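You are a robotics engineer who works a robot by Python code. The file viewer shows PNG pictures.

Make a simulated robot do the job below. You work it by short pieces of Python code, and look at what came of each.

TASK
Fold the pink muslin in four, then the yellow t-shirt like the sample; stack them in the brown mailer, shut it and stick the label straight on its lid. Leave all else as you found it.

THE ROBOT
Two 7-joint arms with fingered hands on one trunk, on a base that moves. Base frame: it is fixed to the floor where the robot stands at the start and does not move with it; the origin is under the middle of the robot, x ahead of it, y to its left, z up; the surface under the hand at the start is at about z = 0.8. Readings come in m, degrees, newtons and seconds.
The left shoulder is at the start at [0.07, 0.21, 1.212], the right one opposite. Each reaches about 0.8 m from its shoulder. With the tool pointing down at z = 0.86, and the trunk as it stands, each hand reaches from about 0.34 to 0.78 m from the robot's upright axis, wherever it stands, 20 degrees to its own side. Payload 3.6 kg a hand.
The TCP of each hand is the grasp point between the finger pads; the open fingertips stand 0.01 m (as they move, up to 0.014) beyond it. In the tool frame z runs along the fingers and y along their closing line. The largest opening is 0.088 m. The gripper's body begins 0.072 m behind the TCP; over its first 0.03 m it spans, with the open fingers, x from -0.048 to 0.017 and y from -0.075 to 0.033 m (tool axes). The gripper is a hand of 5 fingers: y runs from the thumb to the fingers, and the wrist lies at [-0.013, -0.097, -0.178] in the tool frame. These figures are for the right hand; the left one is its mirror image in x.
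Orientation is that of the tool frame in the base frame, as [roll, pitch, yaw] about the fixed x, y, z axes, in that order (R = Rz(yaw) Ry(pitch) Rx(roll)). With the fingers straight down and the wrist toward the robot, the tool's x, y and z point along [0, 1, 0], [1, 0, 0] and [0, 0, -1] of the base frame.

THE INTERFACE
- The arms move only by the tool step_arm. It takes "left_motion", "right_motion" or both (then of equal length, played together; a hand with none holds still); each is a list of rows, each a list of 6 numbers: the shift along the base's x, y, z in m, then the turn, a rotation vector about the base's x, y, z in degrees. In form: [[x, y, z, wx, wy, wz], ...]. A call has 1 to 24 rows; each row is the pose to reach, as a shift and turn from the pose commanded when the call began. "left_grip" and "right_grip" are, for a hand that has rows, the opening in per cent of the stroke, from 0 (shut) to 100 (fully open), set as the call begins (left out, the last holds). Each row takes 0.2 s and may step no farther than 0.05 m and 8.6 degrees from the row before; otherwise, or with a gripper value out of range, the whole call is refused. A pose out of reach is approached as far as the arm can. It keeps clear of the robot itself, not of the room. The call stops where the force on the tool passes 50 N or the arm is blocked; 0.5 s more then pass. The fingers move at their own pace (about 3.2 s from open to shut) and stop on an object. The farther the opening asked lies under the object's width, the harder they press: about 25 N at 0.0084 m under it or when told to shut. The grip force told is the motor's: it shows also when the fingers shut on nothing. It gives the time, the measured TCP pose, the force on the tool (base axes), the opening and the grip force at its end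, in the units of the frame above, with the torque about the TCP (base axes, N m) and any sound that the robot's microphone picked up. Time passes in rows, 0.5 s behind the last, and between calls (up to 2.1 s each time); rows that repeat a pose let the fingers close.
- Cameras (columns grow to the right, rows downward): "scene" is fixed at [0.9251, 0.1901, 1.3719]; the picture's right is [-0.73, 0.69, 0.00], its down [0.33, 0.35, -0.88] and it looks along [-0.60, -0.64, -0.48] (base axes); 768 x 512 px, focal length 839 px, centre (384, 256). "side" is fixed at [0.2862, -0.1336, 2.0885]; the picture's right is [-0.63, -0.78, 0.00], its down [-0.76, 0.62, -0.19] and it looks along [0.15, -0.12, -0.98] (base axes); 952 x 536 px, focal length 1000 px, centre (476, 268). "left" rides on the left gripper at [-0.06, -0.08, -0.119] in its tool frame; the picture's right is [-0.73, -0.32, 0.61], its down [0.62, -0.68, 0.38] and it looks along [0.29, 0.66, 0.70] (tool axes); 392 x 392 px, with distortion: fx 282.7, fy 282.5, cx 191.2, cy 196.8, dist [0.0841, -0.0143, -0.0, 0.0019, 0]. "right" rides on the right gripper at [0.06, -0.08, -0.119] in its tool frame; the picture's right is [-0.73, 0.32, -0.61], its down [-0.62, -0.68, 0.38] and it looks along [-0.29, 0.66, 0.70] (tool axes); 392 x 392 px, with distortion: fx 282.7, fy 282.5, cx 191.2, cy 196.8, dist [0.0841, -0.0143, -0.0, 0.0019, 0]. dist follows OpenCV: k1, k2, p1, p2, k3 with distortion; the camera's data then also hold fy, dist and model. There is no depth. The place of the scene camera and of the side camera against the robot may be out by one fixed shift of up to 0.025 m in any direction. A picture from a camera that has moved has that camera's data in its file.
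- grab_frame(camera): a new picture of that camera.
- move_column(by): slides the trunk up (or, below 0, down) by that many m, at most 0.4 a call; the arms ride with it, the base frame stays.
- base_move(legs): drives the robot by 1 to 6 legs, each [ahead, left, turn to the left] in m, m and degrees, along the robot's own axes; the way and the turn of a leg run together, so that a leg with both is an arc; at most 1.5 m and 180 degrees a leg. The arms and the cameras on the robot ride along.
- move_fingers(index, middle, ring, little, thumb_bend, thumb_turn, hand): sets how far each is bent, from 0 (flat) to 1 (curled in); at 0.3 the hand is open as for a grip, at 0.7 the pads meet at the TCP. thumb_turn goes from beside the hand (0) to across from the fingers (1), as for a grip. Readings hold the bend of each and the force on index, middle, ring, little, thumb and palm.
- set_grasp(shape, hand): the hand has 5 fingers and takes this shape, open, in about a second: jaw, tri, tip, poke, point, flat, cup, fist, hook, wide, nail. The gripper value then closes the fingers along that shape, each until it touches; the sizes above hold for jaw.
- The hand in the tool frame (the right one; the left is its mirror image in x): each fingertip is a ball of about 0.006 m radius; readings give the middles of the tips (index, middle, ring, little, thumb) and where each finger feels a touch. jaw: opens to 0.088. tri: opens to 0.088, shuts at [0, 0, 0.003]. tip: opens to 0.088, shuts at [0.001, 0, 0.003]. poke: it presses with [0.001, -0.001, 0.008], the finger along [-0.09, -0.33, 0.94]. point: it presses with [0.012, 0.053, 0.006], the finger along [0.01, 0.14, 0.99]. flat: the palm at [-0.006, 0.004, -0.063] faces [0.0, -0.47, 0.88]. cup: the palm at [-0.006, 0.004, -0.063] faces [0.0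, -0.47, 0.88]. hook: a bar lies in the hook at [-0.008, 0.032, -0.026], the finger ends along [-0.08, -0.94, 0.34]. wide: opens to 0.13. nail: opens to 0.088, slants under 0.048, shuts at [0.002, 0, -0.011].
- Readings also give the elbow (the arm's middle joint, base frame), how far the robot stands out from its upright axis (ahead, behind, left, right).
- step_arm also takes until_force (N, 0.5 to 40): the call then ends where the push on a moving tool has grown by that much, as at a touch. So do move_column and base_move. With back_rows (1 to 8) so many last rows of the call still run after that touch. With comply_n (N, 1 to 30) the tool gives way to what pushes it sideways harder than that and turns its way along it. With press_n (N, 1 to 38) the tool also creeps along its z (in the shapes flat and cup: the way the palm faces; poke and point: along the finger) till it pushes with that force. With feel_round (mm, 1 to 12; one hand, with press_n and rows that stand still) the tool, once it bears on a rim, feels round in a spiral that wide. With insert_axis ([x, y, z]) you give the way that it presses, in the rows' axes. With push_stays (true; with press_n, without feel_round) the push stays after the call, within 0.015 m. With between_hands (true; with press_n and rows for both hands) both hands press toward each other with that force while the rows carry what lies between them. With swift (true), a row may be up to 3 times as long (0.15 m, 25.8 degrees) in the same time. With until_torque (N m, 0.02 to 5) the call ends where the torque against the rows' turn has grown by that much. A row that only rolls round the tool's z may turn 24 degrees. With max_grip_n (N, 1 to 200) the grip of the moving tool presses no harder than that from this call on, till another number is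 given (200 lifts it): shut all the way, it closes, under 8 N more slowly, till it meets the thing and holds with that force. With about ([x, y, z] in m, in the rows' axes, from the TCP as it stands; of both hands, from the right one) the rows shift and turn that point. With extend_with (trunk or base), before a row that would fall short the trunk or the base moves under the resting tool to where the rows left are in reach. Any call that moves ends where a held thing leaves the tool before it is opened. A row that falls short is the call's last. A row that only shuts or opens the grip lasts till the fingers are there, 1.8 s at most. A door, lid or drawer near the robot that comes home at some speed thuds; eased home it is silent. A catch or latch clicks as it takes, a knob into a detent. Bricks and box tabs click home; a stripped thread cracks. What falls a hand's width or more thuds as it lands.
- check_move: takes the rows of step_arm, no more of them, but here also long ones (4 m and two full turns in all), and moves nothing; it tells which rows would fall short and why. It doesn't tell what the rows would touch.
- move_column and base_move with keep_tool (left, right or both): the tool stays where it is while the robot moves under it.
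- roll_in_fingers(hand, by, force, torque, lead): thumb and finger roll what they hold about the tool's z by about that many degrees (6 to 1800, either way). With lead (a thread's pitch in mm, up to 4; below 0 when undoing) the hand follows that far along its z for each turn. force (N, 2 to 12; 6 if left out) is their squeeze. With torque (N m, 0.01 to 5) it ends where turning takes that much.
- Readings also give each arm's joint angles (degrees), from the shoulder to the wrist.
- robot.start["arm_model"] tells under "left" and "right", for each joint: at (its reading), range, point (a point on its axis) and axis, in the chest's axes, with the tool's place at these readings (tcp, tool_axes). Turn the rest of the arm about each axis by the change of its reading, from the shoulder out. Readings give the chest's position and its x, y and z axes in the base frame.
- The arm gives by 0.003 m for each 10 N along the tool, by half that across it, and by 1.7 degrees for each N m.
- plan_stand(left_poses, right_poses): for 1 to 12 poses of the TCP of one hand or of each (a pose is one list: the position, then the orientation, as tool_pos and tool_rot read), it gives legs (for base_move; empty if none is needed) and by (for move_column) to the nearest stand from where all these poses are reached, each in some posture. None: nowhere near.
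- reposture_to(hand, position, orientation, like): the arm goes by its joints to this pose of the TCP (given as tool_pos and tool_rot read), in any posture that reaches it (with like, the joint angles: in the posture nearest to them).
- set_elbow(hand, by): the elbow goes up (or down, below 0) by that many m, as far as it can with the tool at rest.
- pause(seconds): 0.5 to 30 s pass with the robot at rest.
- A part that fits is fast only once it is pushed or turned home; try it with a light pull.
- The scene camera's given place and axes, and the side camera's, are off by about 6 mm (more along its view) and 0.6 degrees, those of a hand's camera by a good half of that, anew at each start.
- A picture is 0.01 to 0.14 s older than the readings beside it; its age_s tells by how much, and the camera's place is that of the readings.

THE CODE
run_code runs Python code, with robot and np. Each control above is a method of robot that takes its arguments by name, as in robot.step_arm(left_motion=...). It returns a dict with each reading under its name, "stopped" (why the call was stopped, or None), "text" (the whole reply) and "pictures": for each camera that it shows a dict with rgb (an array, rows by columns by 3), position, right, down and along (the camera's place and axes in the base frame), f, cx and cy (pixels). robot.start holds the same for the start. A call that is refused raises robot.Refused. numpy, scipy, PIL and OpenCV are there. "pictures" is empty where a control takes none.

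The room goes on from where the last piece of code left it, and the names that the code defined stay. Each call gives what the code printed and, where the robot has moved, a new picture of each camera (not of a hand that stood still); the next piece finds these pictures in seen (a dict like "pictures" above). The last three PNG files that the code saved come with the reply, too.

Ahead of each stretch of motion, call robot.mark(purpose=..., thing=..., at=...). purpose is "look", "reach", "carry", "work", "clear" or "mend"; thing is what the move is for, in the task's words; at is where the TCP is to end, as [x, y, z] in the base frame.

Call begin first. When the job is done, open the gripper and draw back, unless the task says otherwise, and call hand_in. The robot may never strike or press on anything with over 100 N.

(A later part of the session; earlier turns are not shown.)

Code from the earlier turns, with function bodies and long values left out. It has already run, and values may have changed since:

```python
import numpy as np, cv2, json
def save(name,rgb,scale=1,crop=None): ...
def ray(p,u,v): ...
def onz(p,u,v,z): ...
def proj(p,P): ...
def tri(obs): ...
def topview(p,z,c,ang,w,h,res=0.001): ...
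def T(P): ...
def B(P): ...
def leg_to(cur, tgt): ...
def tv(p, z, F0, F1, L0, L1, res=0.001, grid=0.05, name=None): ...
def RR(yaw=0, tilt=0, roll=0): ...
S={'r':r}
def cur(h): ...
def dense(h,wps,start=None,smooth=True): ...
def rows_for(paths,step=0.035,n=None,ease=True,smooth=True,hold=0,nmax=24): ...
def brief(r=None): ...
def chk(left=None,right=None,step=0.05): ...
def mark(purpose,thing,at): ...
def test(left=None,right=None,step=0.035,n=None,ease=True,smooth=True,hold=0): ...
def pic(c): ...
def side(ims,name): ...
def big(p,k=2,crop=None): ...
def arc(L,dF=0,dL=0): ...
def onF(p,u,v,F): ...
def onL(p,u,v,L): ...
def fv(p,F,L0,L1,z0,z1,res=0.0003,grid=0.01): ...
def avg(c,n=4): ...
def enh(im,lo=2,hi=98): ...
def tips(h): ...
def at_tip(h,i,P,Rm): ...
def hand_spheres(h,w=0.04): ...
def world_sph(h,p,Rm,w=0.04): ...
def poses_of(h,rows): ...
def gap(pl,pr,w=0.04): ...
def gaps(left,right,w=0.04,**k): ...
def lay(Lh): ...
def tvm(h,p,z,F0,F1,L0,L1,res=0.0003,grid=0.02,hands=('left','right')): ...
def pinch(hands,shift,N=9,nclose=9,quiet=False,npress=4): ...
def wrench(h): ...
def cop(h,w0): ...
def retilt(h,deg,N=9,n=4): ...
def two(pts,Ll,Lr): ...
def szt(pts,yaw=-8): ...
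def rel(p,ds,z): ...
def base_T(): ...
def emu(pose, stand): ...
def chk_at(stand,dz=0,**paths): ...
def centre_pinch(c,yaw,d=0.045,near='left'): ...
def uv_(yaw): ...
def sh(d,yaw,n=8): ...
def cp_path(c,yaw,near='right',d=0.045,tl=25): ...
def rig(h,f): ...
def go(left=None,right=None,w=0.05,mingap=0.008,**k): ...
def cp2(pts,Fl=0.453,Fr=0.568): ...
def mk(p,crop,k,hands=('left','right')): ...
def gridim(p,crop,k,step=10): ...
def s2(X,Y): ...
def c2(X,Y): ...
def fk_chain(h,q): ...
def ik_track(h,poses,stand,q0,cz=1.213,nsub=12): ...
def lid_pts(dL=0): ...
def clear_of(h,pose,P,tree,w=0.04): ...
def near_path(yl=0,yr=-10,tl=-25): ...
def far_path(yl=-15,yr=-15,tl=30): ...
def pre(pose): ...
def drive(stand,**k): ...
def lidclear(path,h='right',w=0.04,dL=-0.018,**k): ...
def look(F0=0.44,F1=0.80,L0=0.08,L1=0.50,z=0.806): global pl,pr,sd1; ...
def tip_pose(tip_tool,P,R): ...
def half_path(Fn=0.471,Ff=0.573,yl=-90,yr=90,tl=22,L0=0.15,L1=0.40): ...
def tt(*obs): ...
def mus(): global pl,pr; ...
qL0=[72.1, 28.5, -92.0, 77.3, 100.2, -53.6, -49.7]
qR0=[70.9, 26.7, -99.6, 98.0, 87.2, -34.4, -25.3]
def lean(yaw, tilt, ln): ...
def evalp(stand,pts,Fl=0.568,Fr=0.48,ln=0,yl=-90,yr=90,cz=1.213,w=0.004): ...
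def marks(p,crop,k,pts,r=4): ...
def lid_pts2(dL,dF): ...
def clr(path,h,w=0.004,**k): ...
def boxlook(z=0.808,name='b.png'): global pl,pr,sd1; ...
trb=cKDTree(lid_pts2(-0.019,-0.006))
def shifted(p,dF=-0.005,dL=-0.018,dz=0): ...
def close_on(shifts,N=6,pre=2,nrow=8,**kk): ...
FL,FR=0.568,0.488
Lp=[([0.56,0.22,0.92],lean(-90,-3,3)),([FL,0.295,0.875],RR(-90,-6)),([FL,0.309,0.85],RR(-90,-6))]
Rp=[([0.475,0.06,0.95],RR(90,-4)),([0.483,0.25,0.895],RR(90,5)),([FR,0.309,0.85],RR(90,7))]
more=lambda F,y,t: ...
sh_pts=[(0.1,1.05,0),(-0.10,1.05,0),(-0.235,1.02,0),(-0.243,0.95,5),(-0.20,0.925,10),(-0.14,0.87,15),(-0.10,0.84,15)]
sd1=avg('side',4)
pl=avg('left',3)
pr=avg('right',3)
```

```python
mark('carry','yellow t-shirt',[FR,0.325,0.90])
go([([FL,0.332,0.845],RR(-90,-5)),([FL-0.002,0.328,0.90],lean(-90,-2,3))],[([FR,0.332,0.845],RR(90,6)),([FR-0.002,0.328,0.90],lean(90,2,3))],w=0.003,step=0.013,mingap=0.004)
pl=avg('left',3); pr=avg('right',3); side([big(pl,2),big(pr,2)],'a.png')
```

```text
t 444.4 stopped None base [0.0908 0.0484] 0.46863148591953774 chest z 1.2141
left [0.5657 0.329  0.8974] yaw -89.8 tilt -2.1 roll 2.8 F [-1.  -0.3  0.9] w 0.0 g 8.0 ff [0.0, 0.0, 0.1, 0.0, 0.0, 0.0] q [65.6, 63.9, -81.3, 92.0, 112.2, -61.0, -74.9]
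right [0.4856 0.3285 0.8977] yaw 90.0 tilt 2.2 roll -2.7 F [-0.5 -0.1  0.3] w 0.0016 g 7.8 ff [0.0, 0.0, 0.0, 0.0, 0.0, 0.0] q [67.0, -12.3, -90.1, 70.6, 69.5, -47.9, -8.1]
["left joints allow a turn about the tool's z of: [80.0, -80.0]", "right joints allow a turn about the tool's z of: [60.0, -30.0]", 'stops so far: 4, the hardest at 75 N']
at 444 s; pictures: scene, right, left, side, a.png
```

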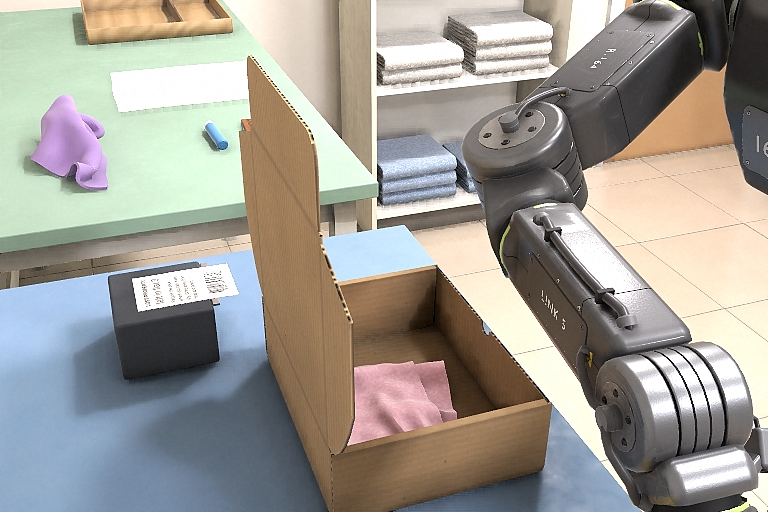

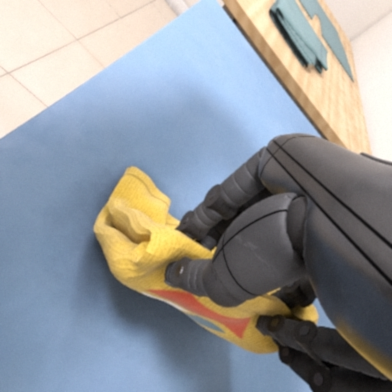

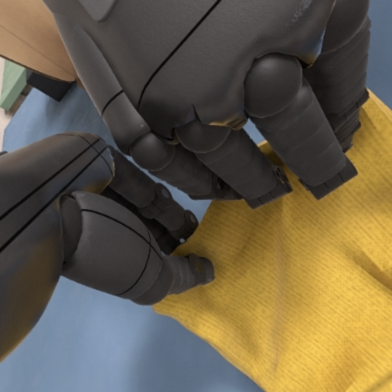

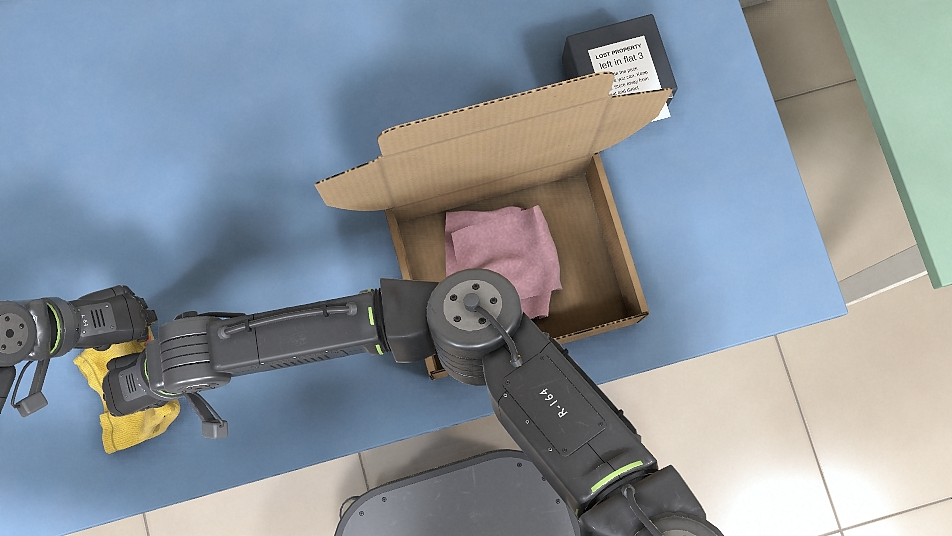

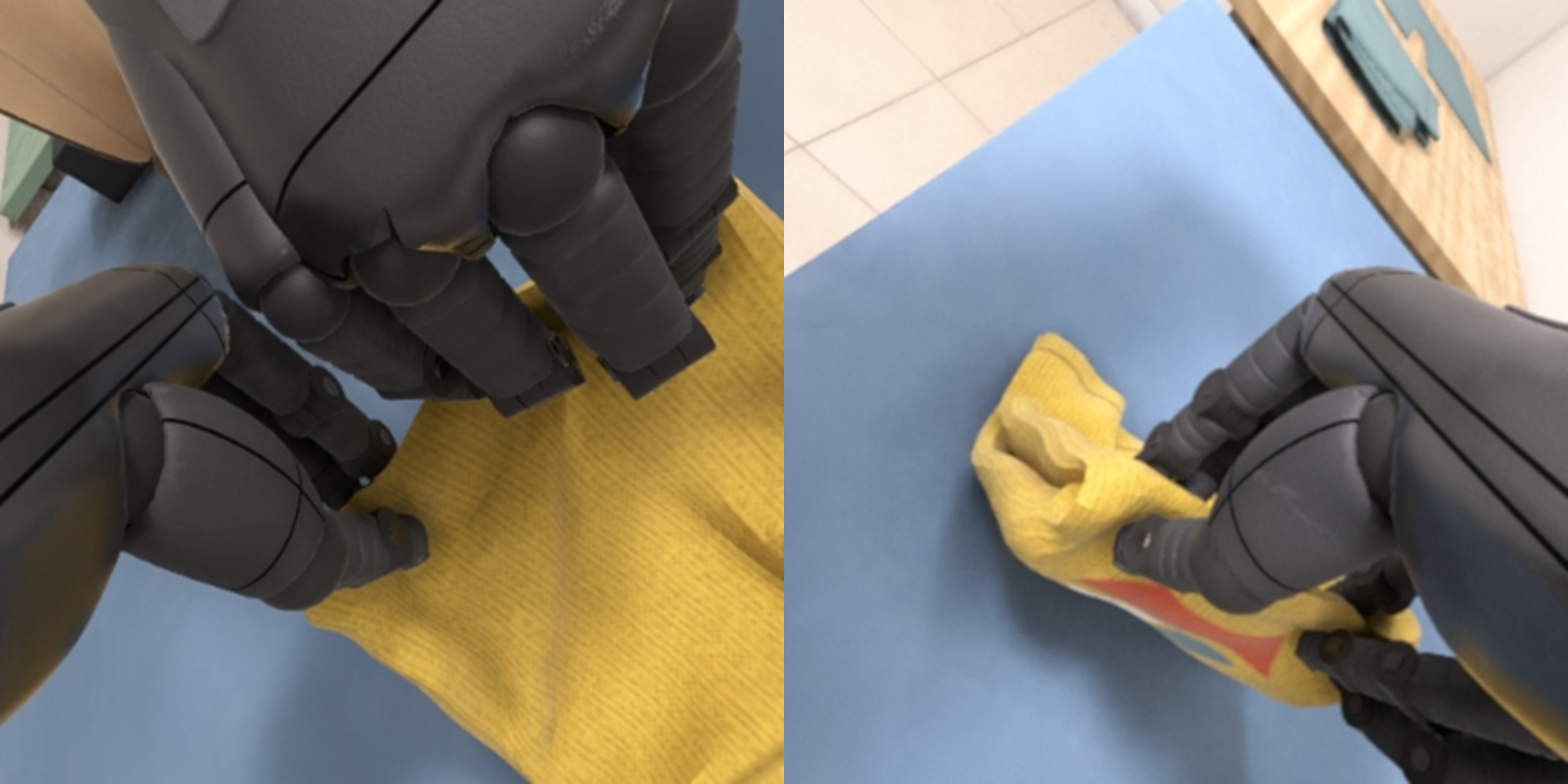

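```python
mark('carry','yellow t-shirt',[0.477,0.11,1.055])
pts=[(0.563,0.31,0.96,5),(0.559,0.24,1.03,8),(0.557,0.11,1.055,8)]
go([([F,L,z],lean(-90,0,ln)) for F,L,z,ln in pts],[([F-0.08,L,z],lean(90,0,ln)) for F,L,z,ln in pts],w=0.003,step=0.022,mingap=0.004)
S['r']=robot.pause(seconds=0.5) if False else S['r']
pl=avg('left',2); pr=avg('right',2); sc1=avg('scene',2); side([big(pl,2),big(pr,2)],'a.png')
big(sc1,4,(380,260,700,512)).save('b.png')
```

```text
t 448.5 stopped None base [0.0908 0.0484] 0.46863148591953774 chest z 1.2124
left [0.5577 0.1096 1.0553] yaw -90.0 tilt 0.2 roll 7.9 F [-1.5 -1.   0.9] w 0.0 g 8.0 ff [0.0, 0.0, 0.1, 0.0, 0.0, 0.1] q [85.9, 44.3, -80.9, 110.3, 99.3, -60.2, -29.4]
right [0.4771 0.1093 1.0554] yaw 90.2 tilt -0.4 roll -7.8 F [-0.2  0.1  0.3] w 0.0016 g 7.9 ff [0.1, 0.0, 0.0, 0.1, 0.0, 0.1] q [85.1, 28.2, -80.5, 120.4, 81.1, -62.0, 1.1]
["left joints allow a turn about the tool's z of: [80.0, -80.0]", "right joints allow a turn about the tool's z of: [130.0, -80.0]", 'stops so far: 4, the hardest at 75 N']
at 449 s; pictures: scene, right, left, side, a.png, b.png
```

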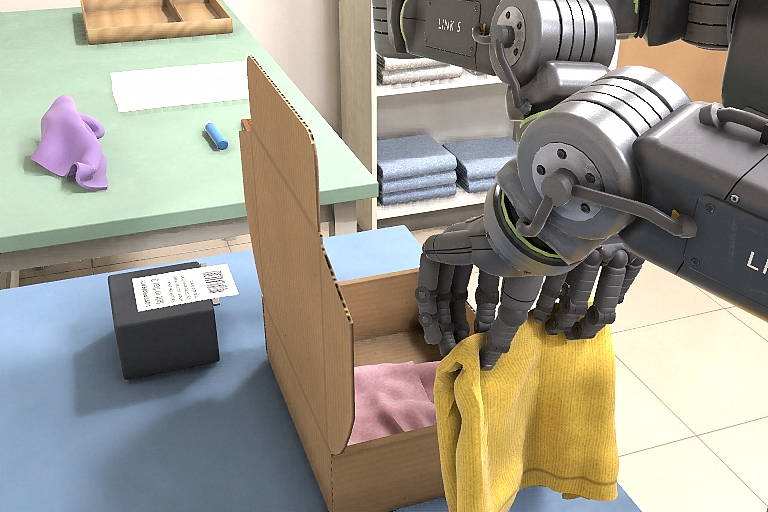

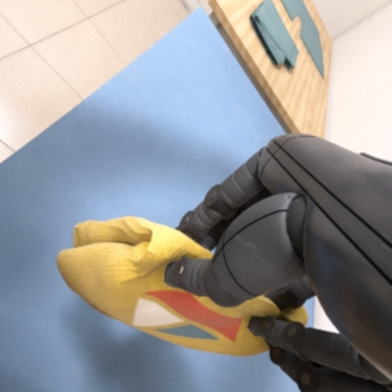

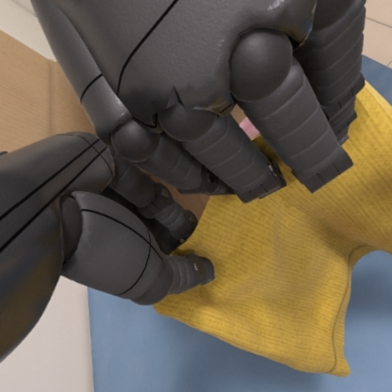

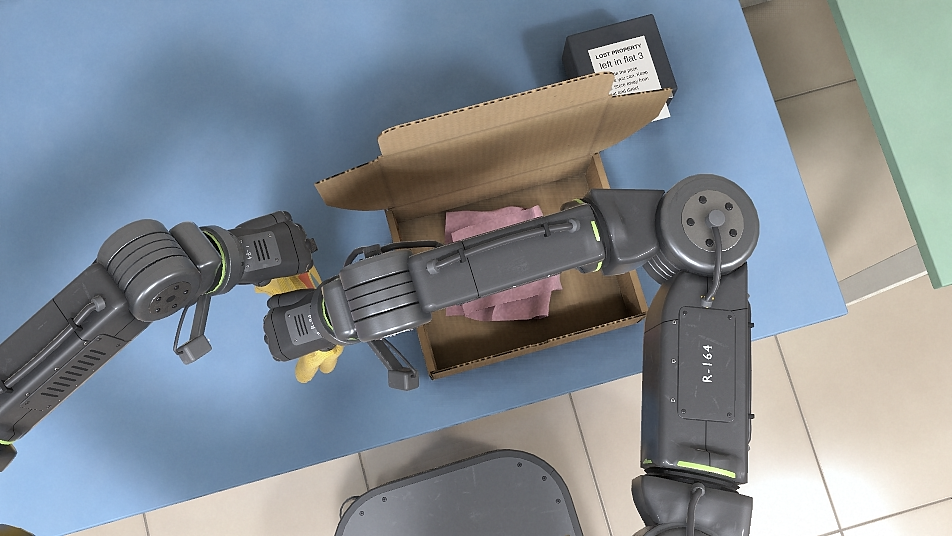

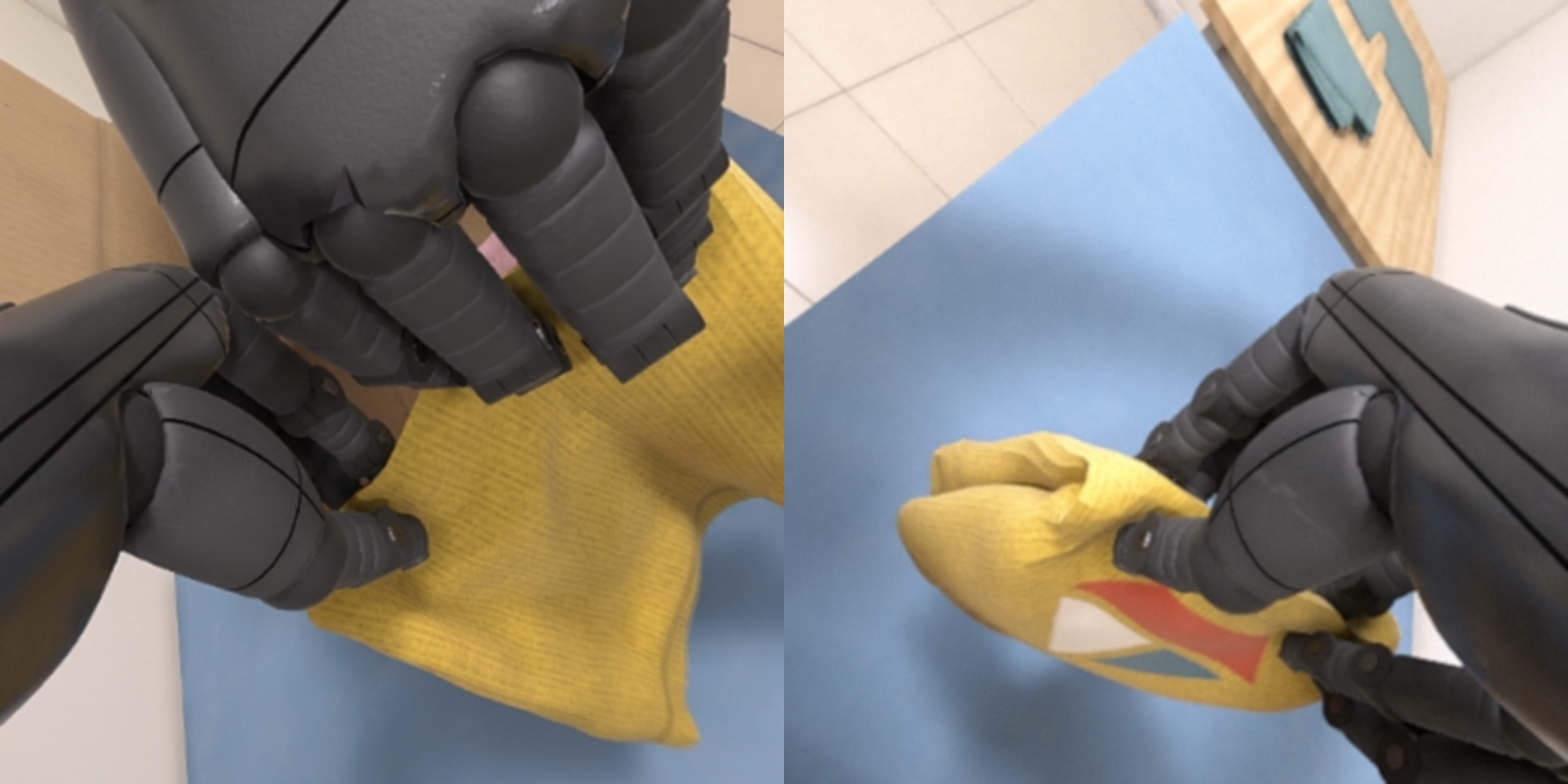

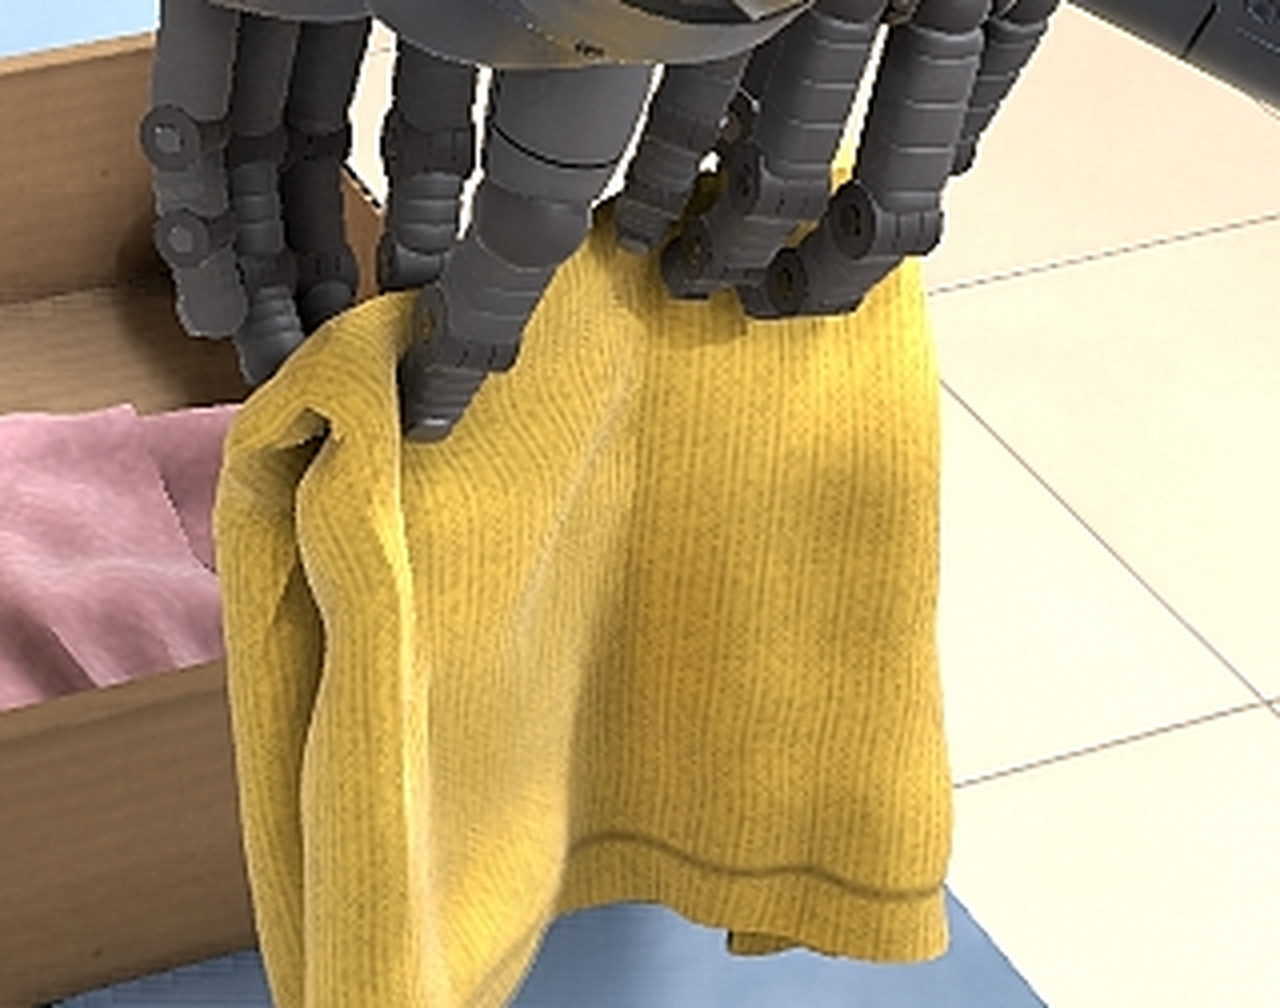

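```python
sd1=avg('side',2)
for z in (0.905,0.92,0.935):
    print(z,'far hem corner',np.round(T(onz(pl,348,372,z)),3),'mid hem',np.round(T(onz(pl,355,255,z)),3),'near hem (right cam)',np.round(T(onz(pr,75,226,z)),3),'near collar side',np.round(T(onz(pr,58,256,z)),3))
scs=shifted(sc1,dF=-0.003,dL=-0.018,dz=0.0)
print(tt((scs,617,497),(pr,76,224)), tt((shifted(sd1),301,380),(scs,617,497)))
side([gridim(pr,(40,190,200,330),5),gridim(sd1,(270,330,360,400),10,step=5)],'a.png')
```

```text
0.905 far hem corner [0.58  0.171 0.905] mid hem [0.521 0.109 0.905] near hem (right cam) [0.454 0.152 0.905] near collar side [0.459 0.121 0.905]
0.92 far hem corner [0.574 0.172 0.92 ] mid hem [0.518 0.114 0.92 ] near hem (right cam) [0.451 0.145 0.92 ] near collar side [0.456 0.116 0.92 ]
0.935 far hem corner [0.568 0.173 0.935] mid hem [0.516 0.118 0.935] near hem (right cam) [0.448 0.138 0.935] near collar side [0.453 0.111 0.935]
(array([0.4511, 0.1485, 0.917 ]), array([0.0004, 0.0004])) (array([0.4518, 0.1467, 0.9162]), array([0.0021, 0.0021]))
at 449 s; pictures: a.png
```

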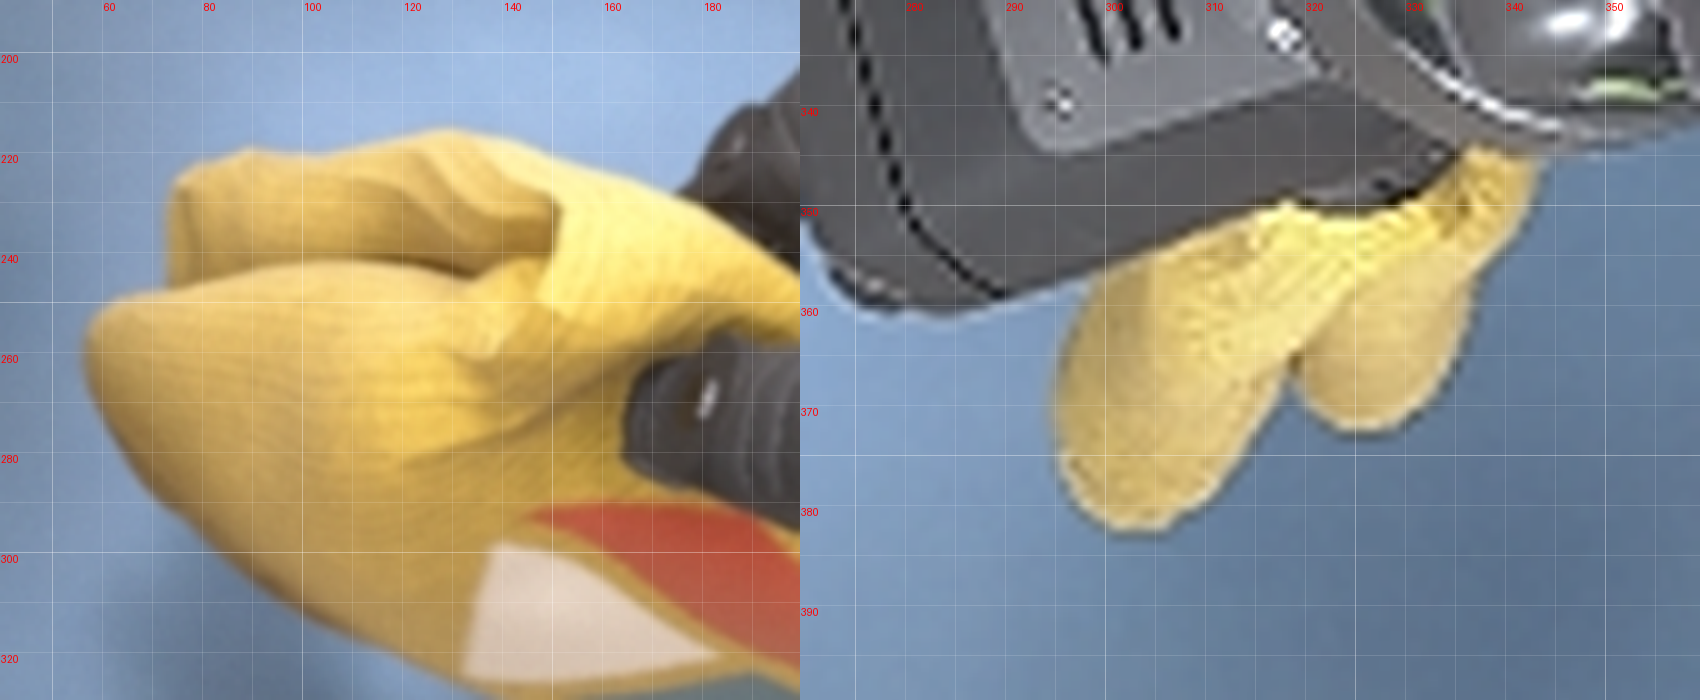

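```python
def two(pts,Fl=0.563,d=0.08,ln=10):
    return [([Fl,L,z],lean(-90,t,ln)) for L,z,t in pts],[([Fl-d,L,z],lean(90,-t,ln)) for L,z,t in pts]
Lp,Rp=two([(-0.02,1.055,6),(-0.13,1.04,18),(-0.19,0.975,25)])
print(clr(Lp,'left',step=0.025)); print(clr(Rp,'right',step=0.025)); print(min(gaps(Lp,Rp,w=0.003)))
mark('carry','yellow t-shirt',Rp[-1][0])
go(Lp,Rp,w=0.003,step=0.022,mingap=0.004)
pl=avg('left',2); pr=avg('right',2); sc1=avg('scene',3); sd1=avg('side',3); side([enh(big(pl,2)),enh(big(pr,2))],'a.png')
side([enh(big(sc1,4,(320,220,560,460))),enh(big(sd1,4,(430,150,670,390)))],'b.png')
```

```text
[[0.045 0.037 0.029 0.026 0.026 0.025 0.025 0.025 0.025 0.025 0.025 0.021
  0.018 0.017 0.016 0.016]
 [0.192 0.182 0.165 0.147 0.128 0.11  0.094 0.078 0.063 0.049 0.038 0.032
  0.028 0.027 0.027 0.027]]
[[0.12  0.116 0.11  0.107 0.105 0.105 0.105 0.105 0.104 0.104 0.104 0.104
  0.104 0.104 0.101 0.095]
 [0.123 0.127 0.13  0.131 0.132 0.133 0.135 0.136 0.137 0.136 0.135 0.132
  0.127 0.124 0.122 0.121]]
0.012
t 453.5 stopped None base [0.0908 0.0484] 0.46863148591953774 chest z 1.2148
left [ 0.5635 -0.1911  0.9749] yaw -89.7 tilt 25.0 roll 10.1 F [-0.7 -0.5  2. ] w 0.0 g 8.4 ff [0.0, 0.0, 0.0, 0.0, 0.0, 0.0] q [67.8, 1.9, -82.7, 77.6, 86.0, -30.5, -33.1]
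right [ 0.4829 -0.1916  0.9746] yaw 90.1 tilt -25.0 roll -10.2 F [ 0.9 -1.3 -0.5] w 0.0016 g 8.2 ff [0.0, 0.1, 0.1, 0.0, 0.0, 0.0] q [81.9, 71.4, -89.0, 130.8, 80.8, -71.2, -30.8]
["left joints allow a turn about the tool's z of: [60.0, 0.0]", "right joints allow a turn about the tool's z of: [40.0, -80.0]", 'stops so far: 4, the hardest at 75 N']
at 454 s; pictures: scene, right, left, side, a.png, b.png
```

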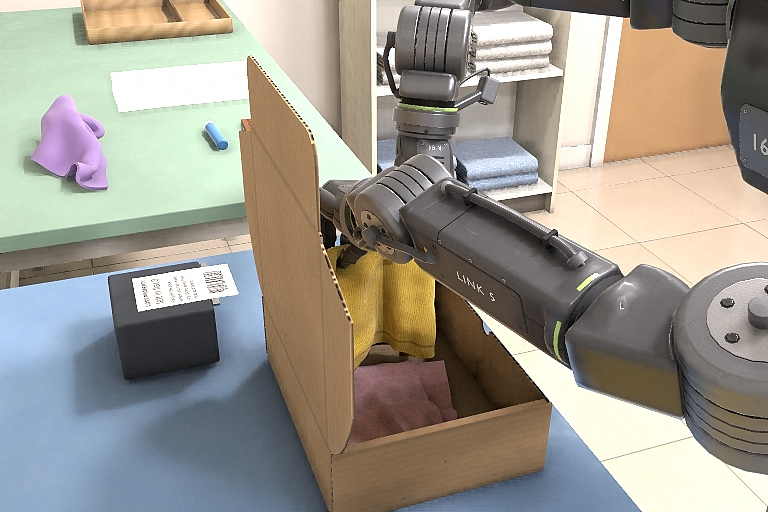

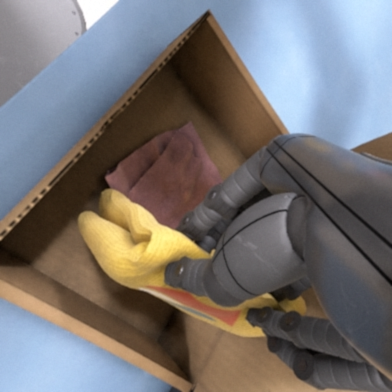

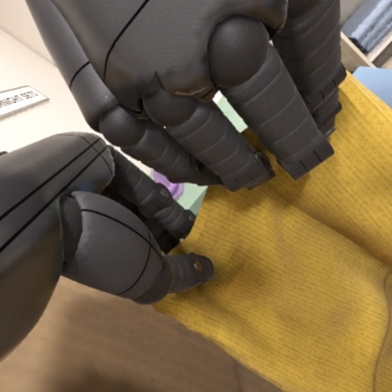

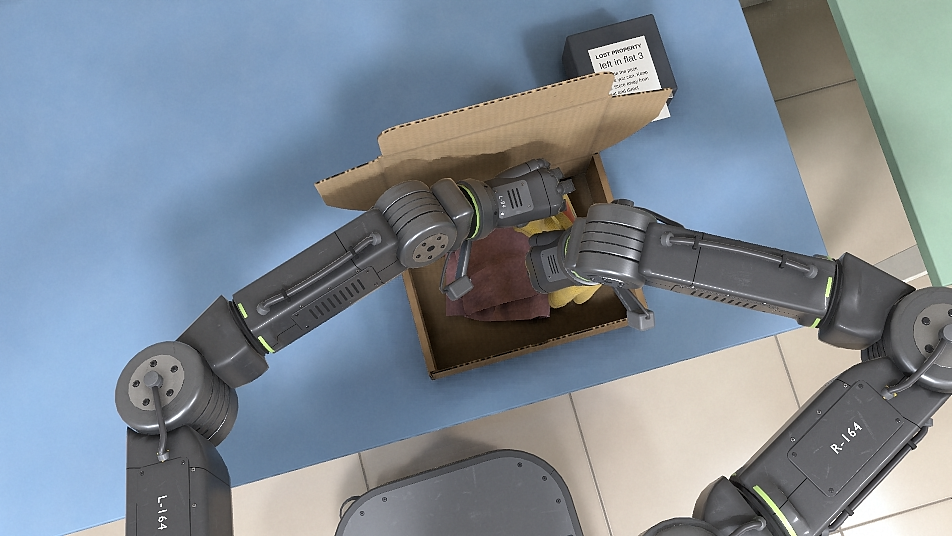

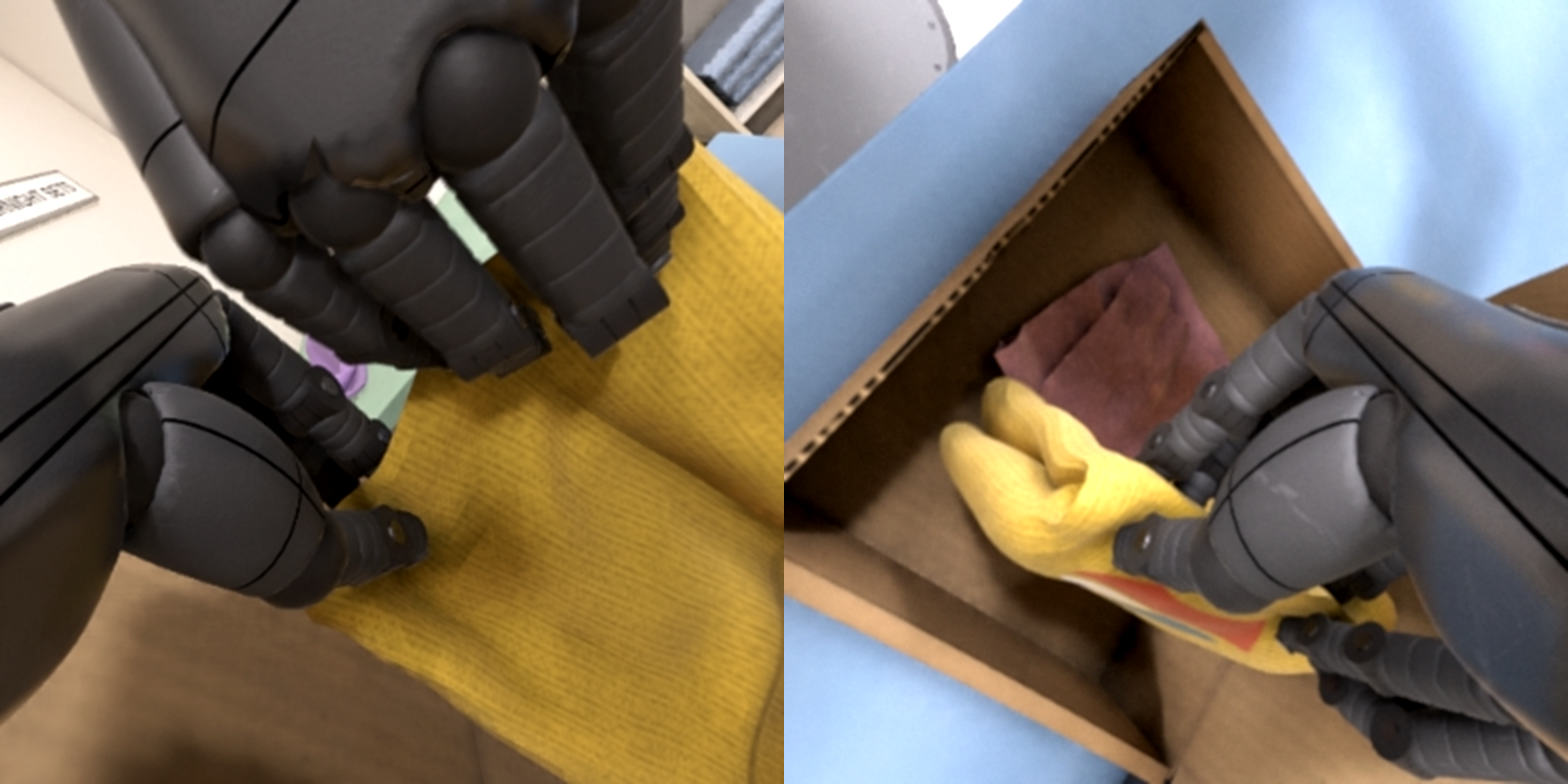

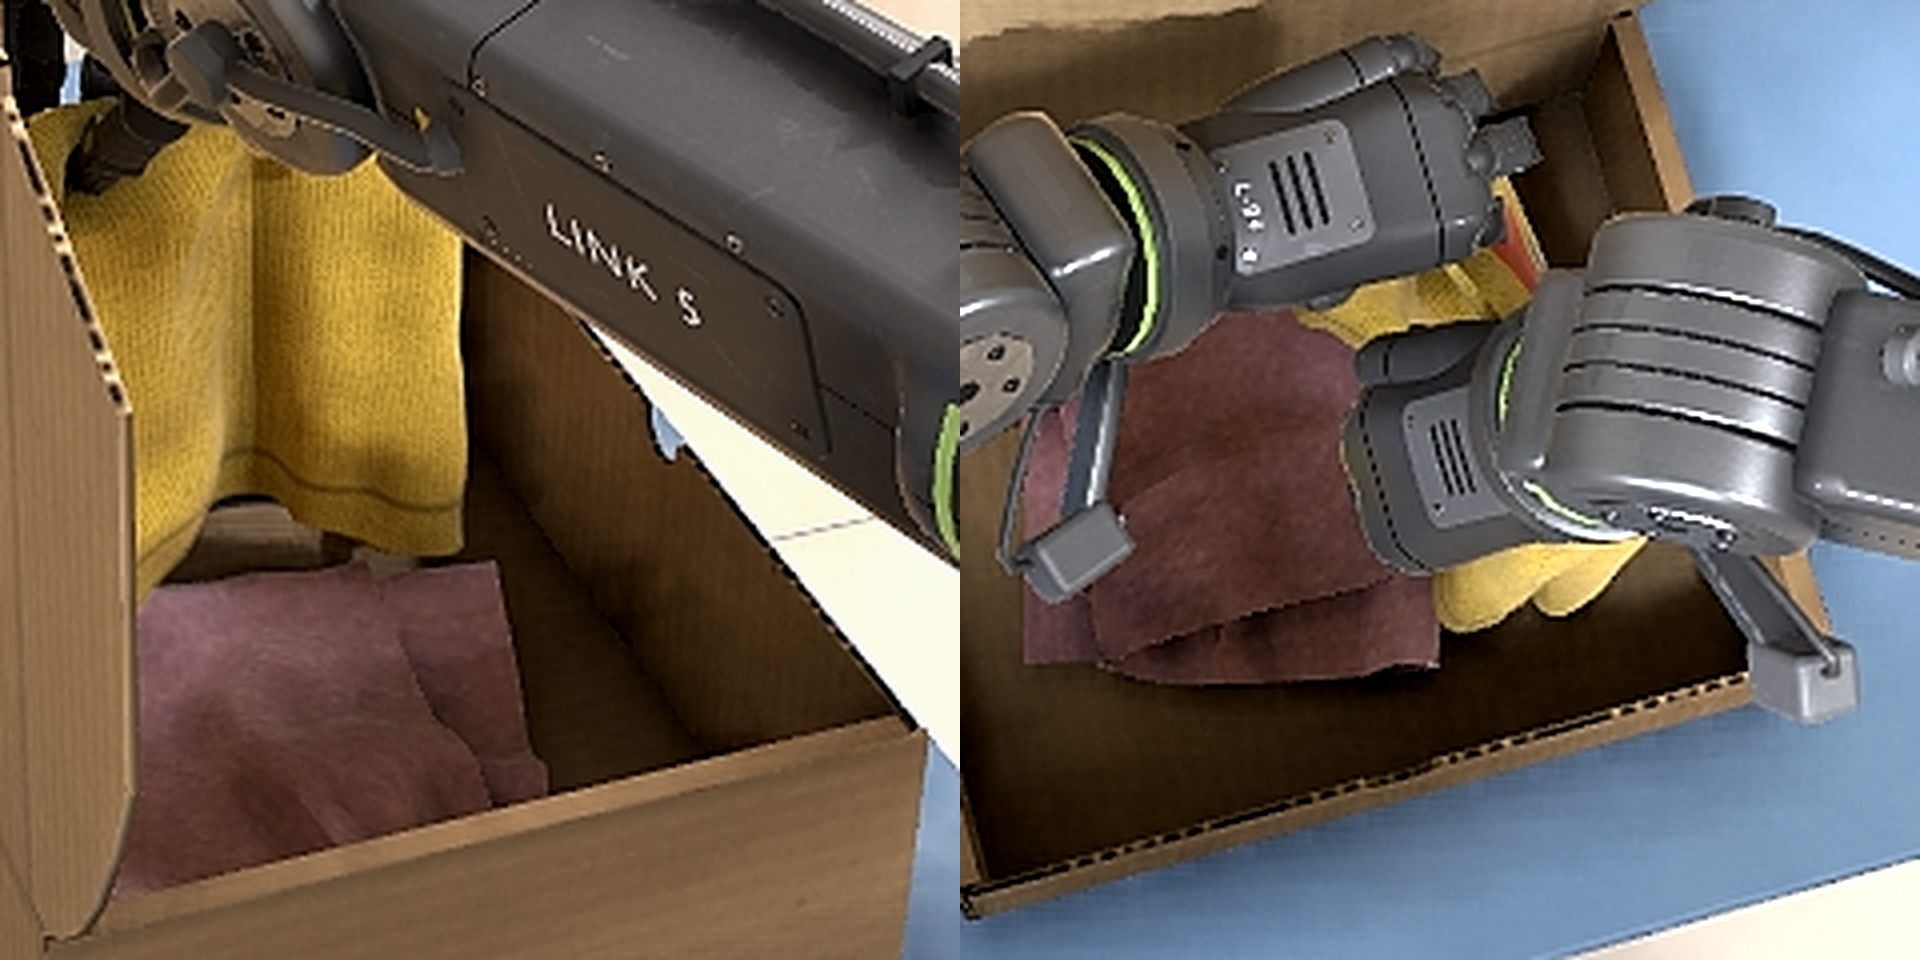

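```python
Lp,Rp=two([(-0.23,0.972,22),(-0.243,0.957,20),(-0.238,0.943,20)],Fl=0.561)
print(clr(Lp,'left',step=0.015)); print(clr(Rp,'right',step=0.015))
mark('carry','yellow t-shirt',Rp[-1][0])
go(Lp,Rp,w=0.003,step=0.011,mingap=0.004)
def shirtlook():
    global pl,pr,sc1,sd1
    pl=avg('left',2); pr=avg('right',2); sc1=avg('scene',3); sd1=avg('side',3); side([enh(big(pl,2)),enh(big(pr,2))],'a.png')
    side([enh(big(sc1,4,(320,220,560,460))),enh(big(sd1,4,(410,150,650,390)))],'b.png')
shirtlook()
```

```text
[[0.018 0.019 0.02  0.02  0.021 0.021]
 [0.028 0.029 0.03  0.031 0.031 0.031]]
[[0.094 0.089 0.083 0.07  0.058 0.053]
 [0.122 0.123 0.123 0.122 0.123 0.123]]
t 457.3 stopped None base [0.0908 0.0484] 0.46863148591953774 chest z 1.2143
left [ 0.5605 -0.2367  0.9431] yaw -90.4 tilt 19.7 roll 10.1 F [-1.4 -0.9  1.3] w 0.0 g 7.7 ff [0.0, 0.1, 0.0, 0.0, 0.0, 0.0] q [67.9, -9.3, -85.7, 63.8, 85.2, -31.7, -34.0]
right [ 0.4811 -0.236   0.9434] yaw 89.9 tilt -19.9 roll -10.0 F [ 0.3 -1.6  0.2] w 0.0016 g 7.7 ff [0.0, 0.0, 0.0, 0.0, 0.0, 0.1] q [76.5, 80.3, -89.8, 126.4, 85.1, -61.6, -45.7]
["left joints allow a turn about the tool's z of: [30.0, 0.0]", "right joints allow a turn about the tool's z of: [60.0, -80.0]", 'stops so far: 4, the hardest at 75 N']
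at 457 s; pictures: scene, right, left, side, a.png, b.png
```

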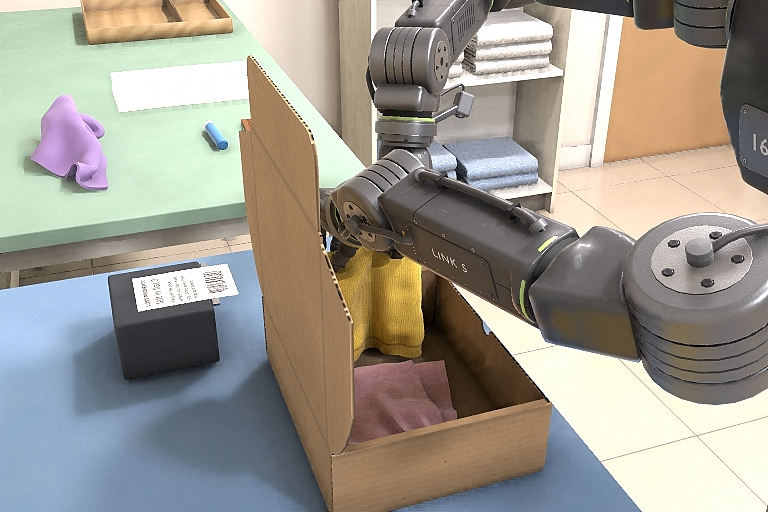

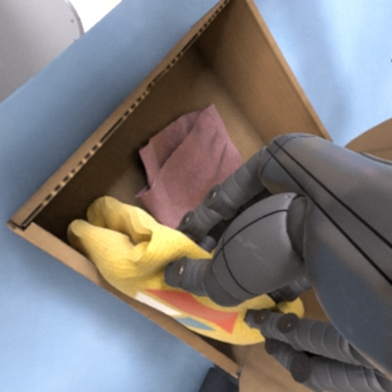

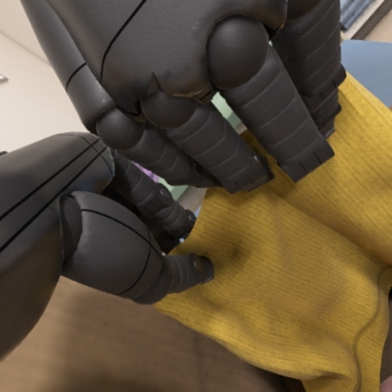

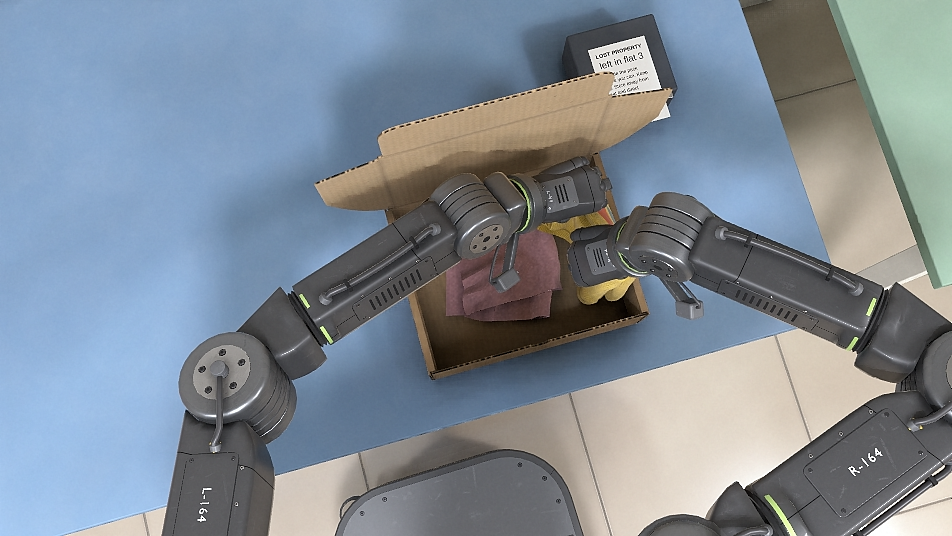

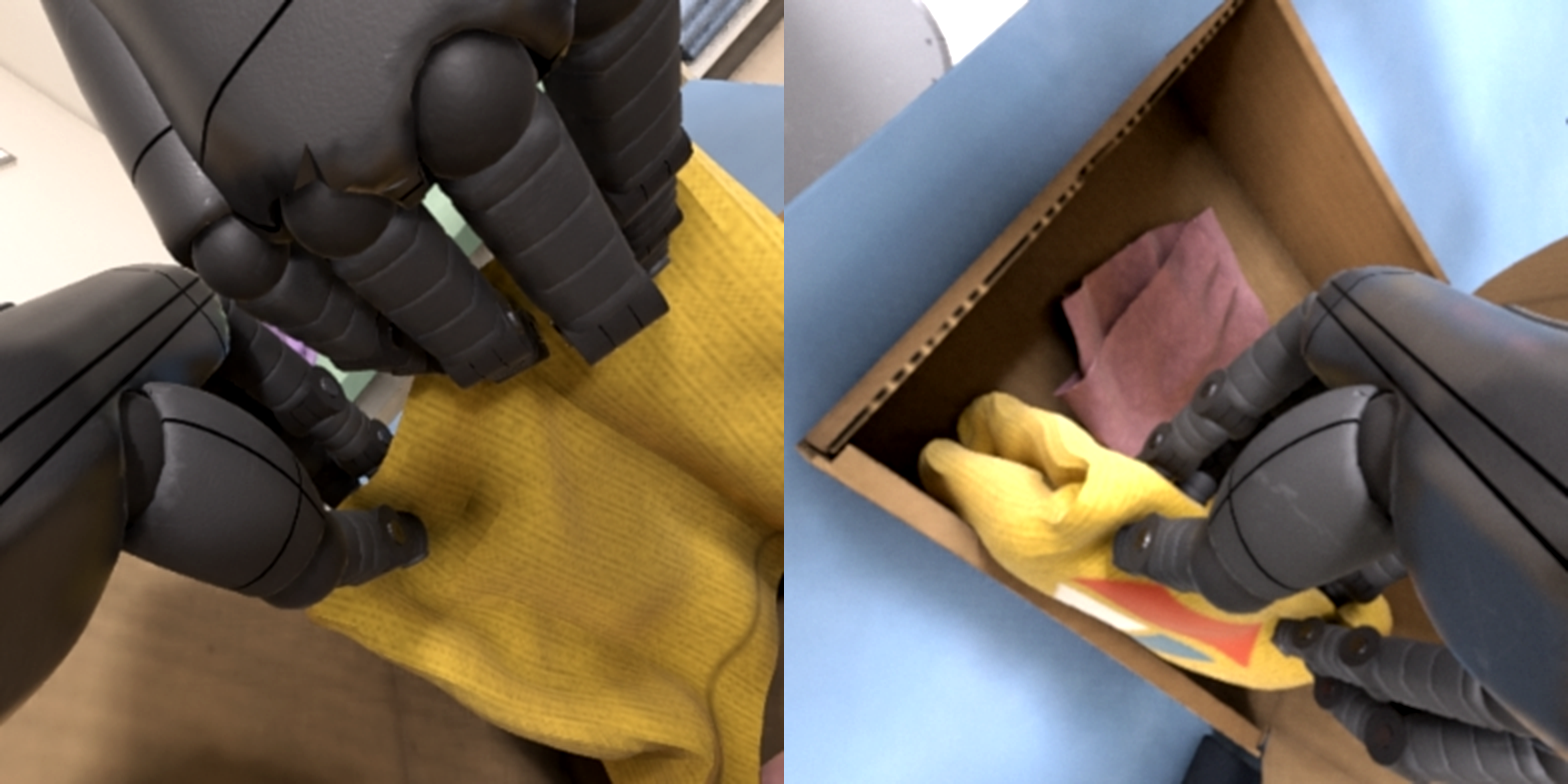

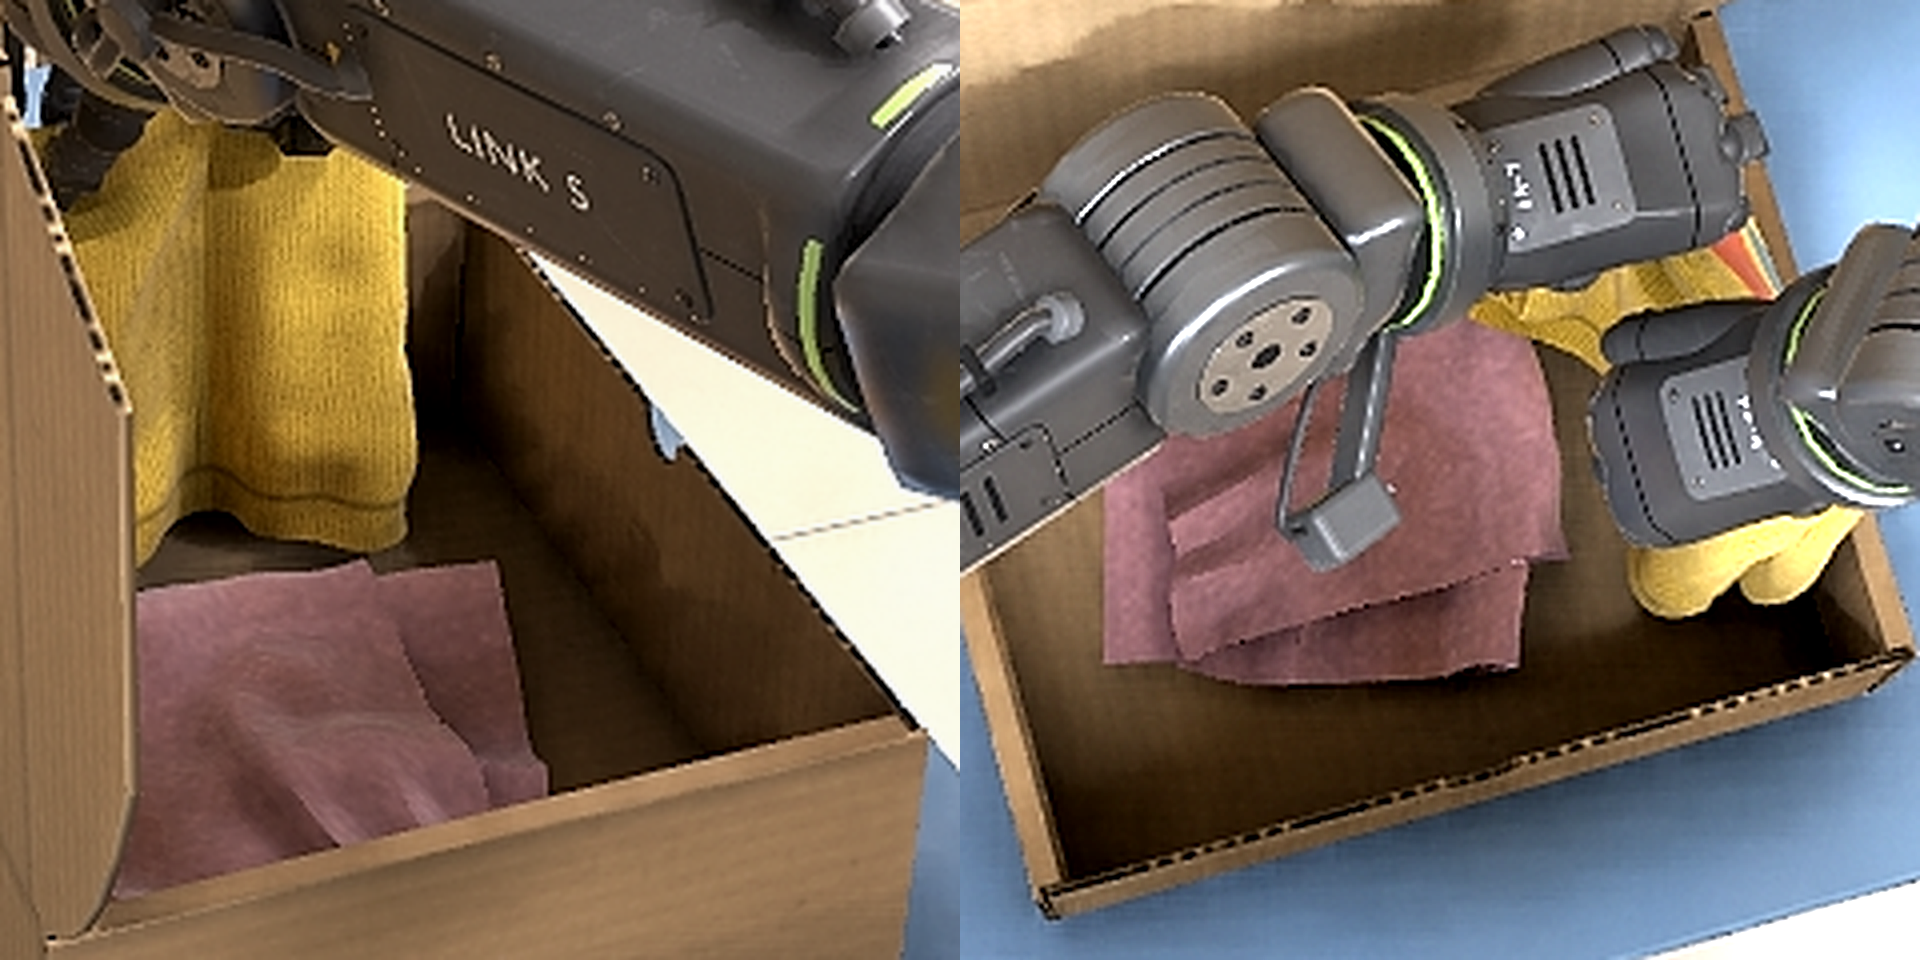

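```python
Lp,Rp=two([(-0.205,0.945,20),(-0.17,0.935,20),(-0.14,0.912,20)],Fl=0.561)
mark('carry','yellow t-shirt',[0.481,-0.08,0.845])
go(Lp,Rp,w=0.003,step=0.012,mingap=0.004)
shirtlook()
```

```text
t 460.1 stopped None base [0.0908 0.0484] 0.46863148591953774 chest z 1.2143
left [ 0.5604 -0.1393  0.9115] yaw -89.8 tilt 20.1 roll 9.9 F [-0.5 -1.3  1.9] w 0.0 g 8.1 ff [0.1, 0.1, 0.0, 0.1, 0.0, 0.0] q [64.4, 8.8, -87.0, 81.5, 84.0, -29.2, -34.2]
right [ 0.4807 -0.1396  0.9121] yaw 89.8 tilt -19.9 roll -10.0 F [ 0.8 -1.2  0. ] w 0.0016 g 7.4 ff [0.0, 0.1, 0.0, 0.0, 0.0, 0.0] q [74.7, 63.8, -94.2, 128.5, 70.8, -60.8, -23.8]
["left joints allow a turn about the tool's z of: [80.0, 0.0]", "right joints allow a turn about the tool's z of: [60.0, -80.0]", 'stops so far: 4, the hardest at 75 N']
at 460 s; pictures: scene, right, left, side, a.png, b.png
```

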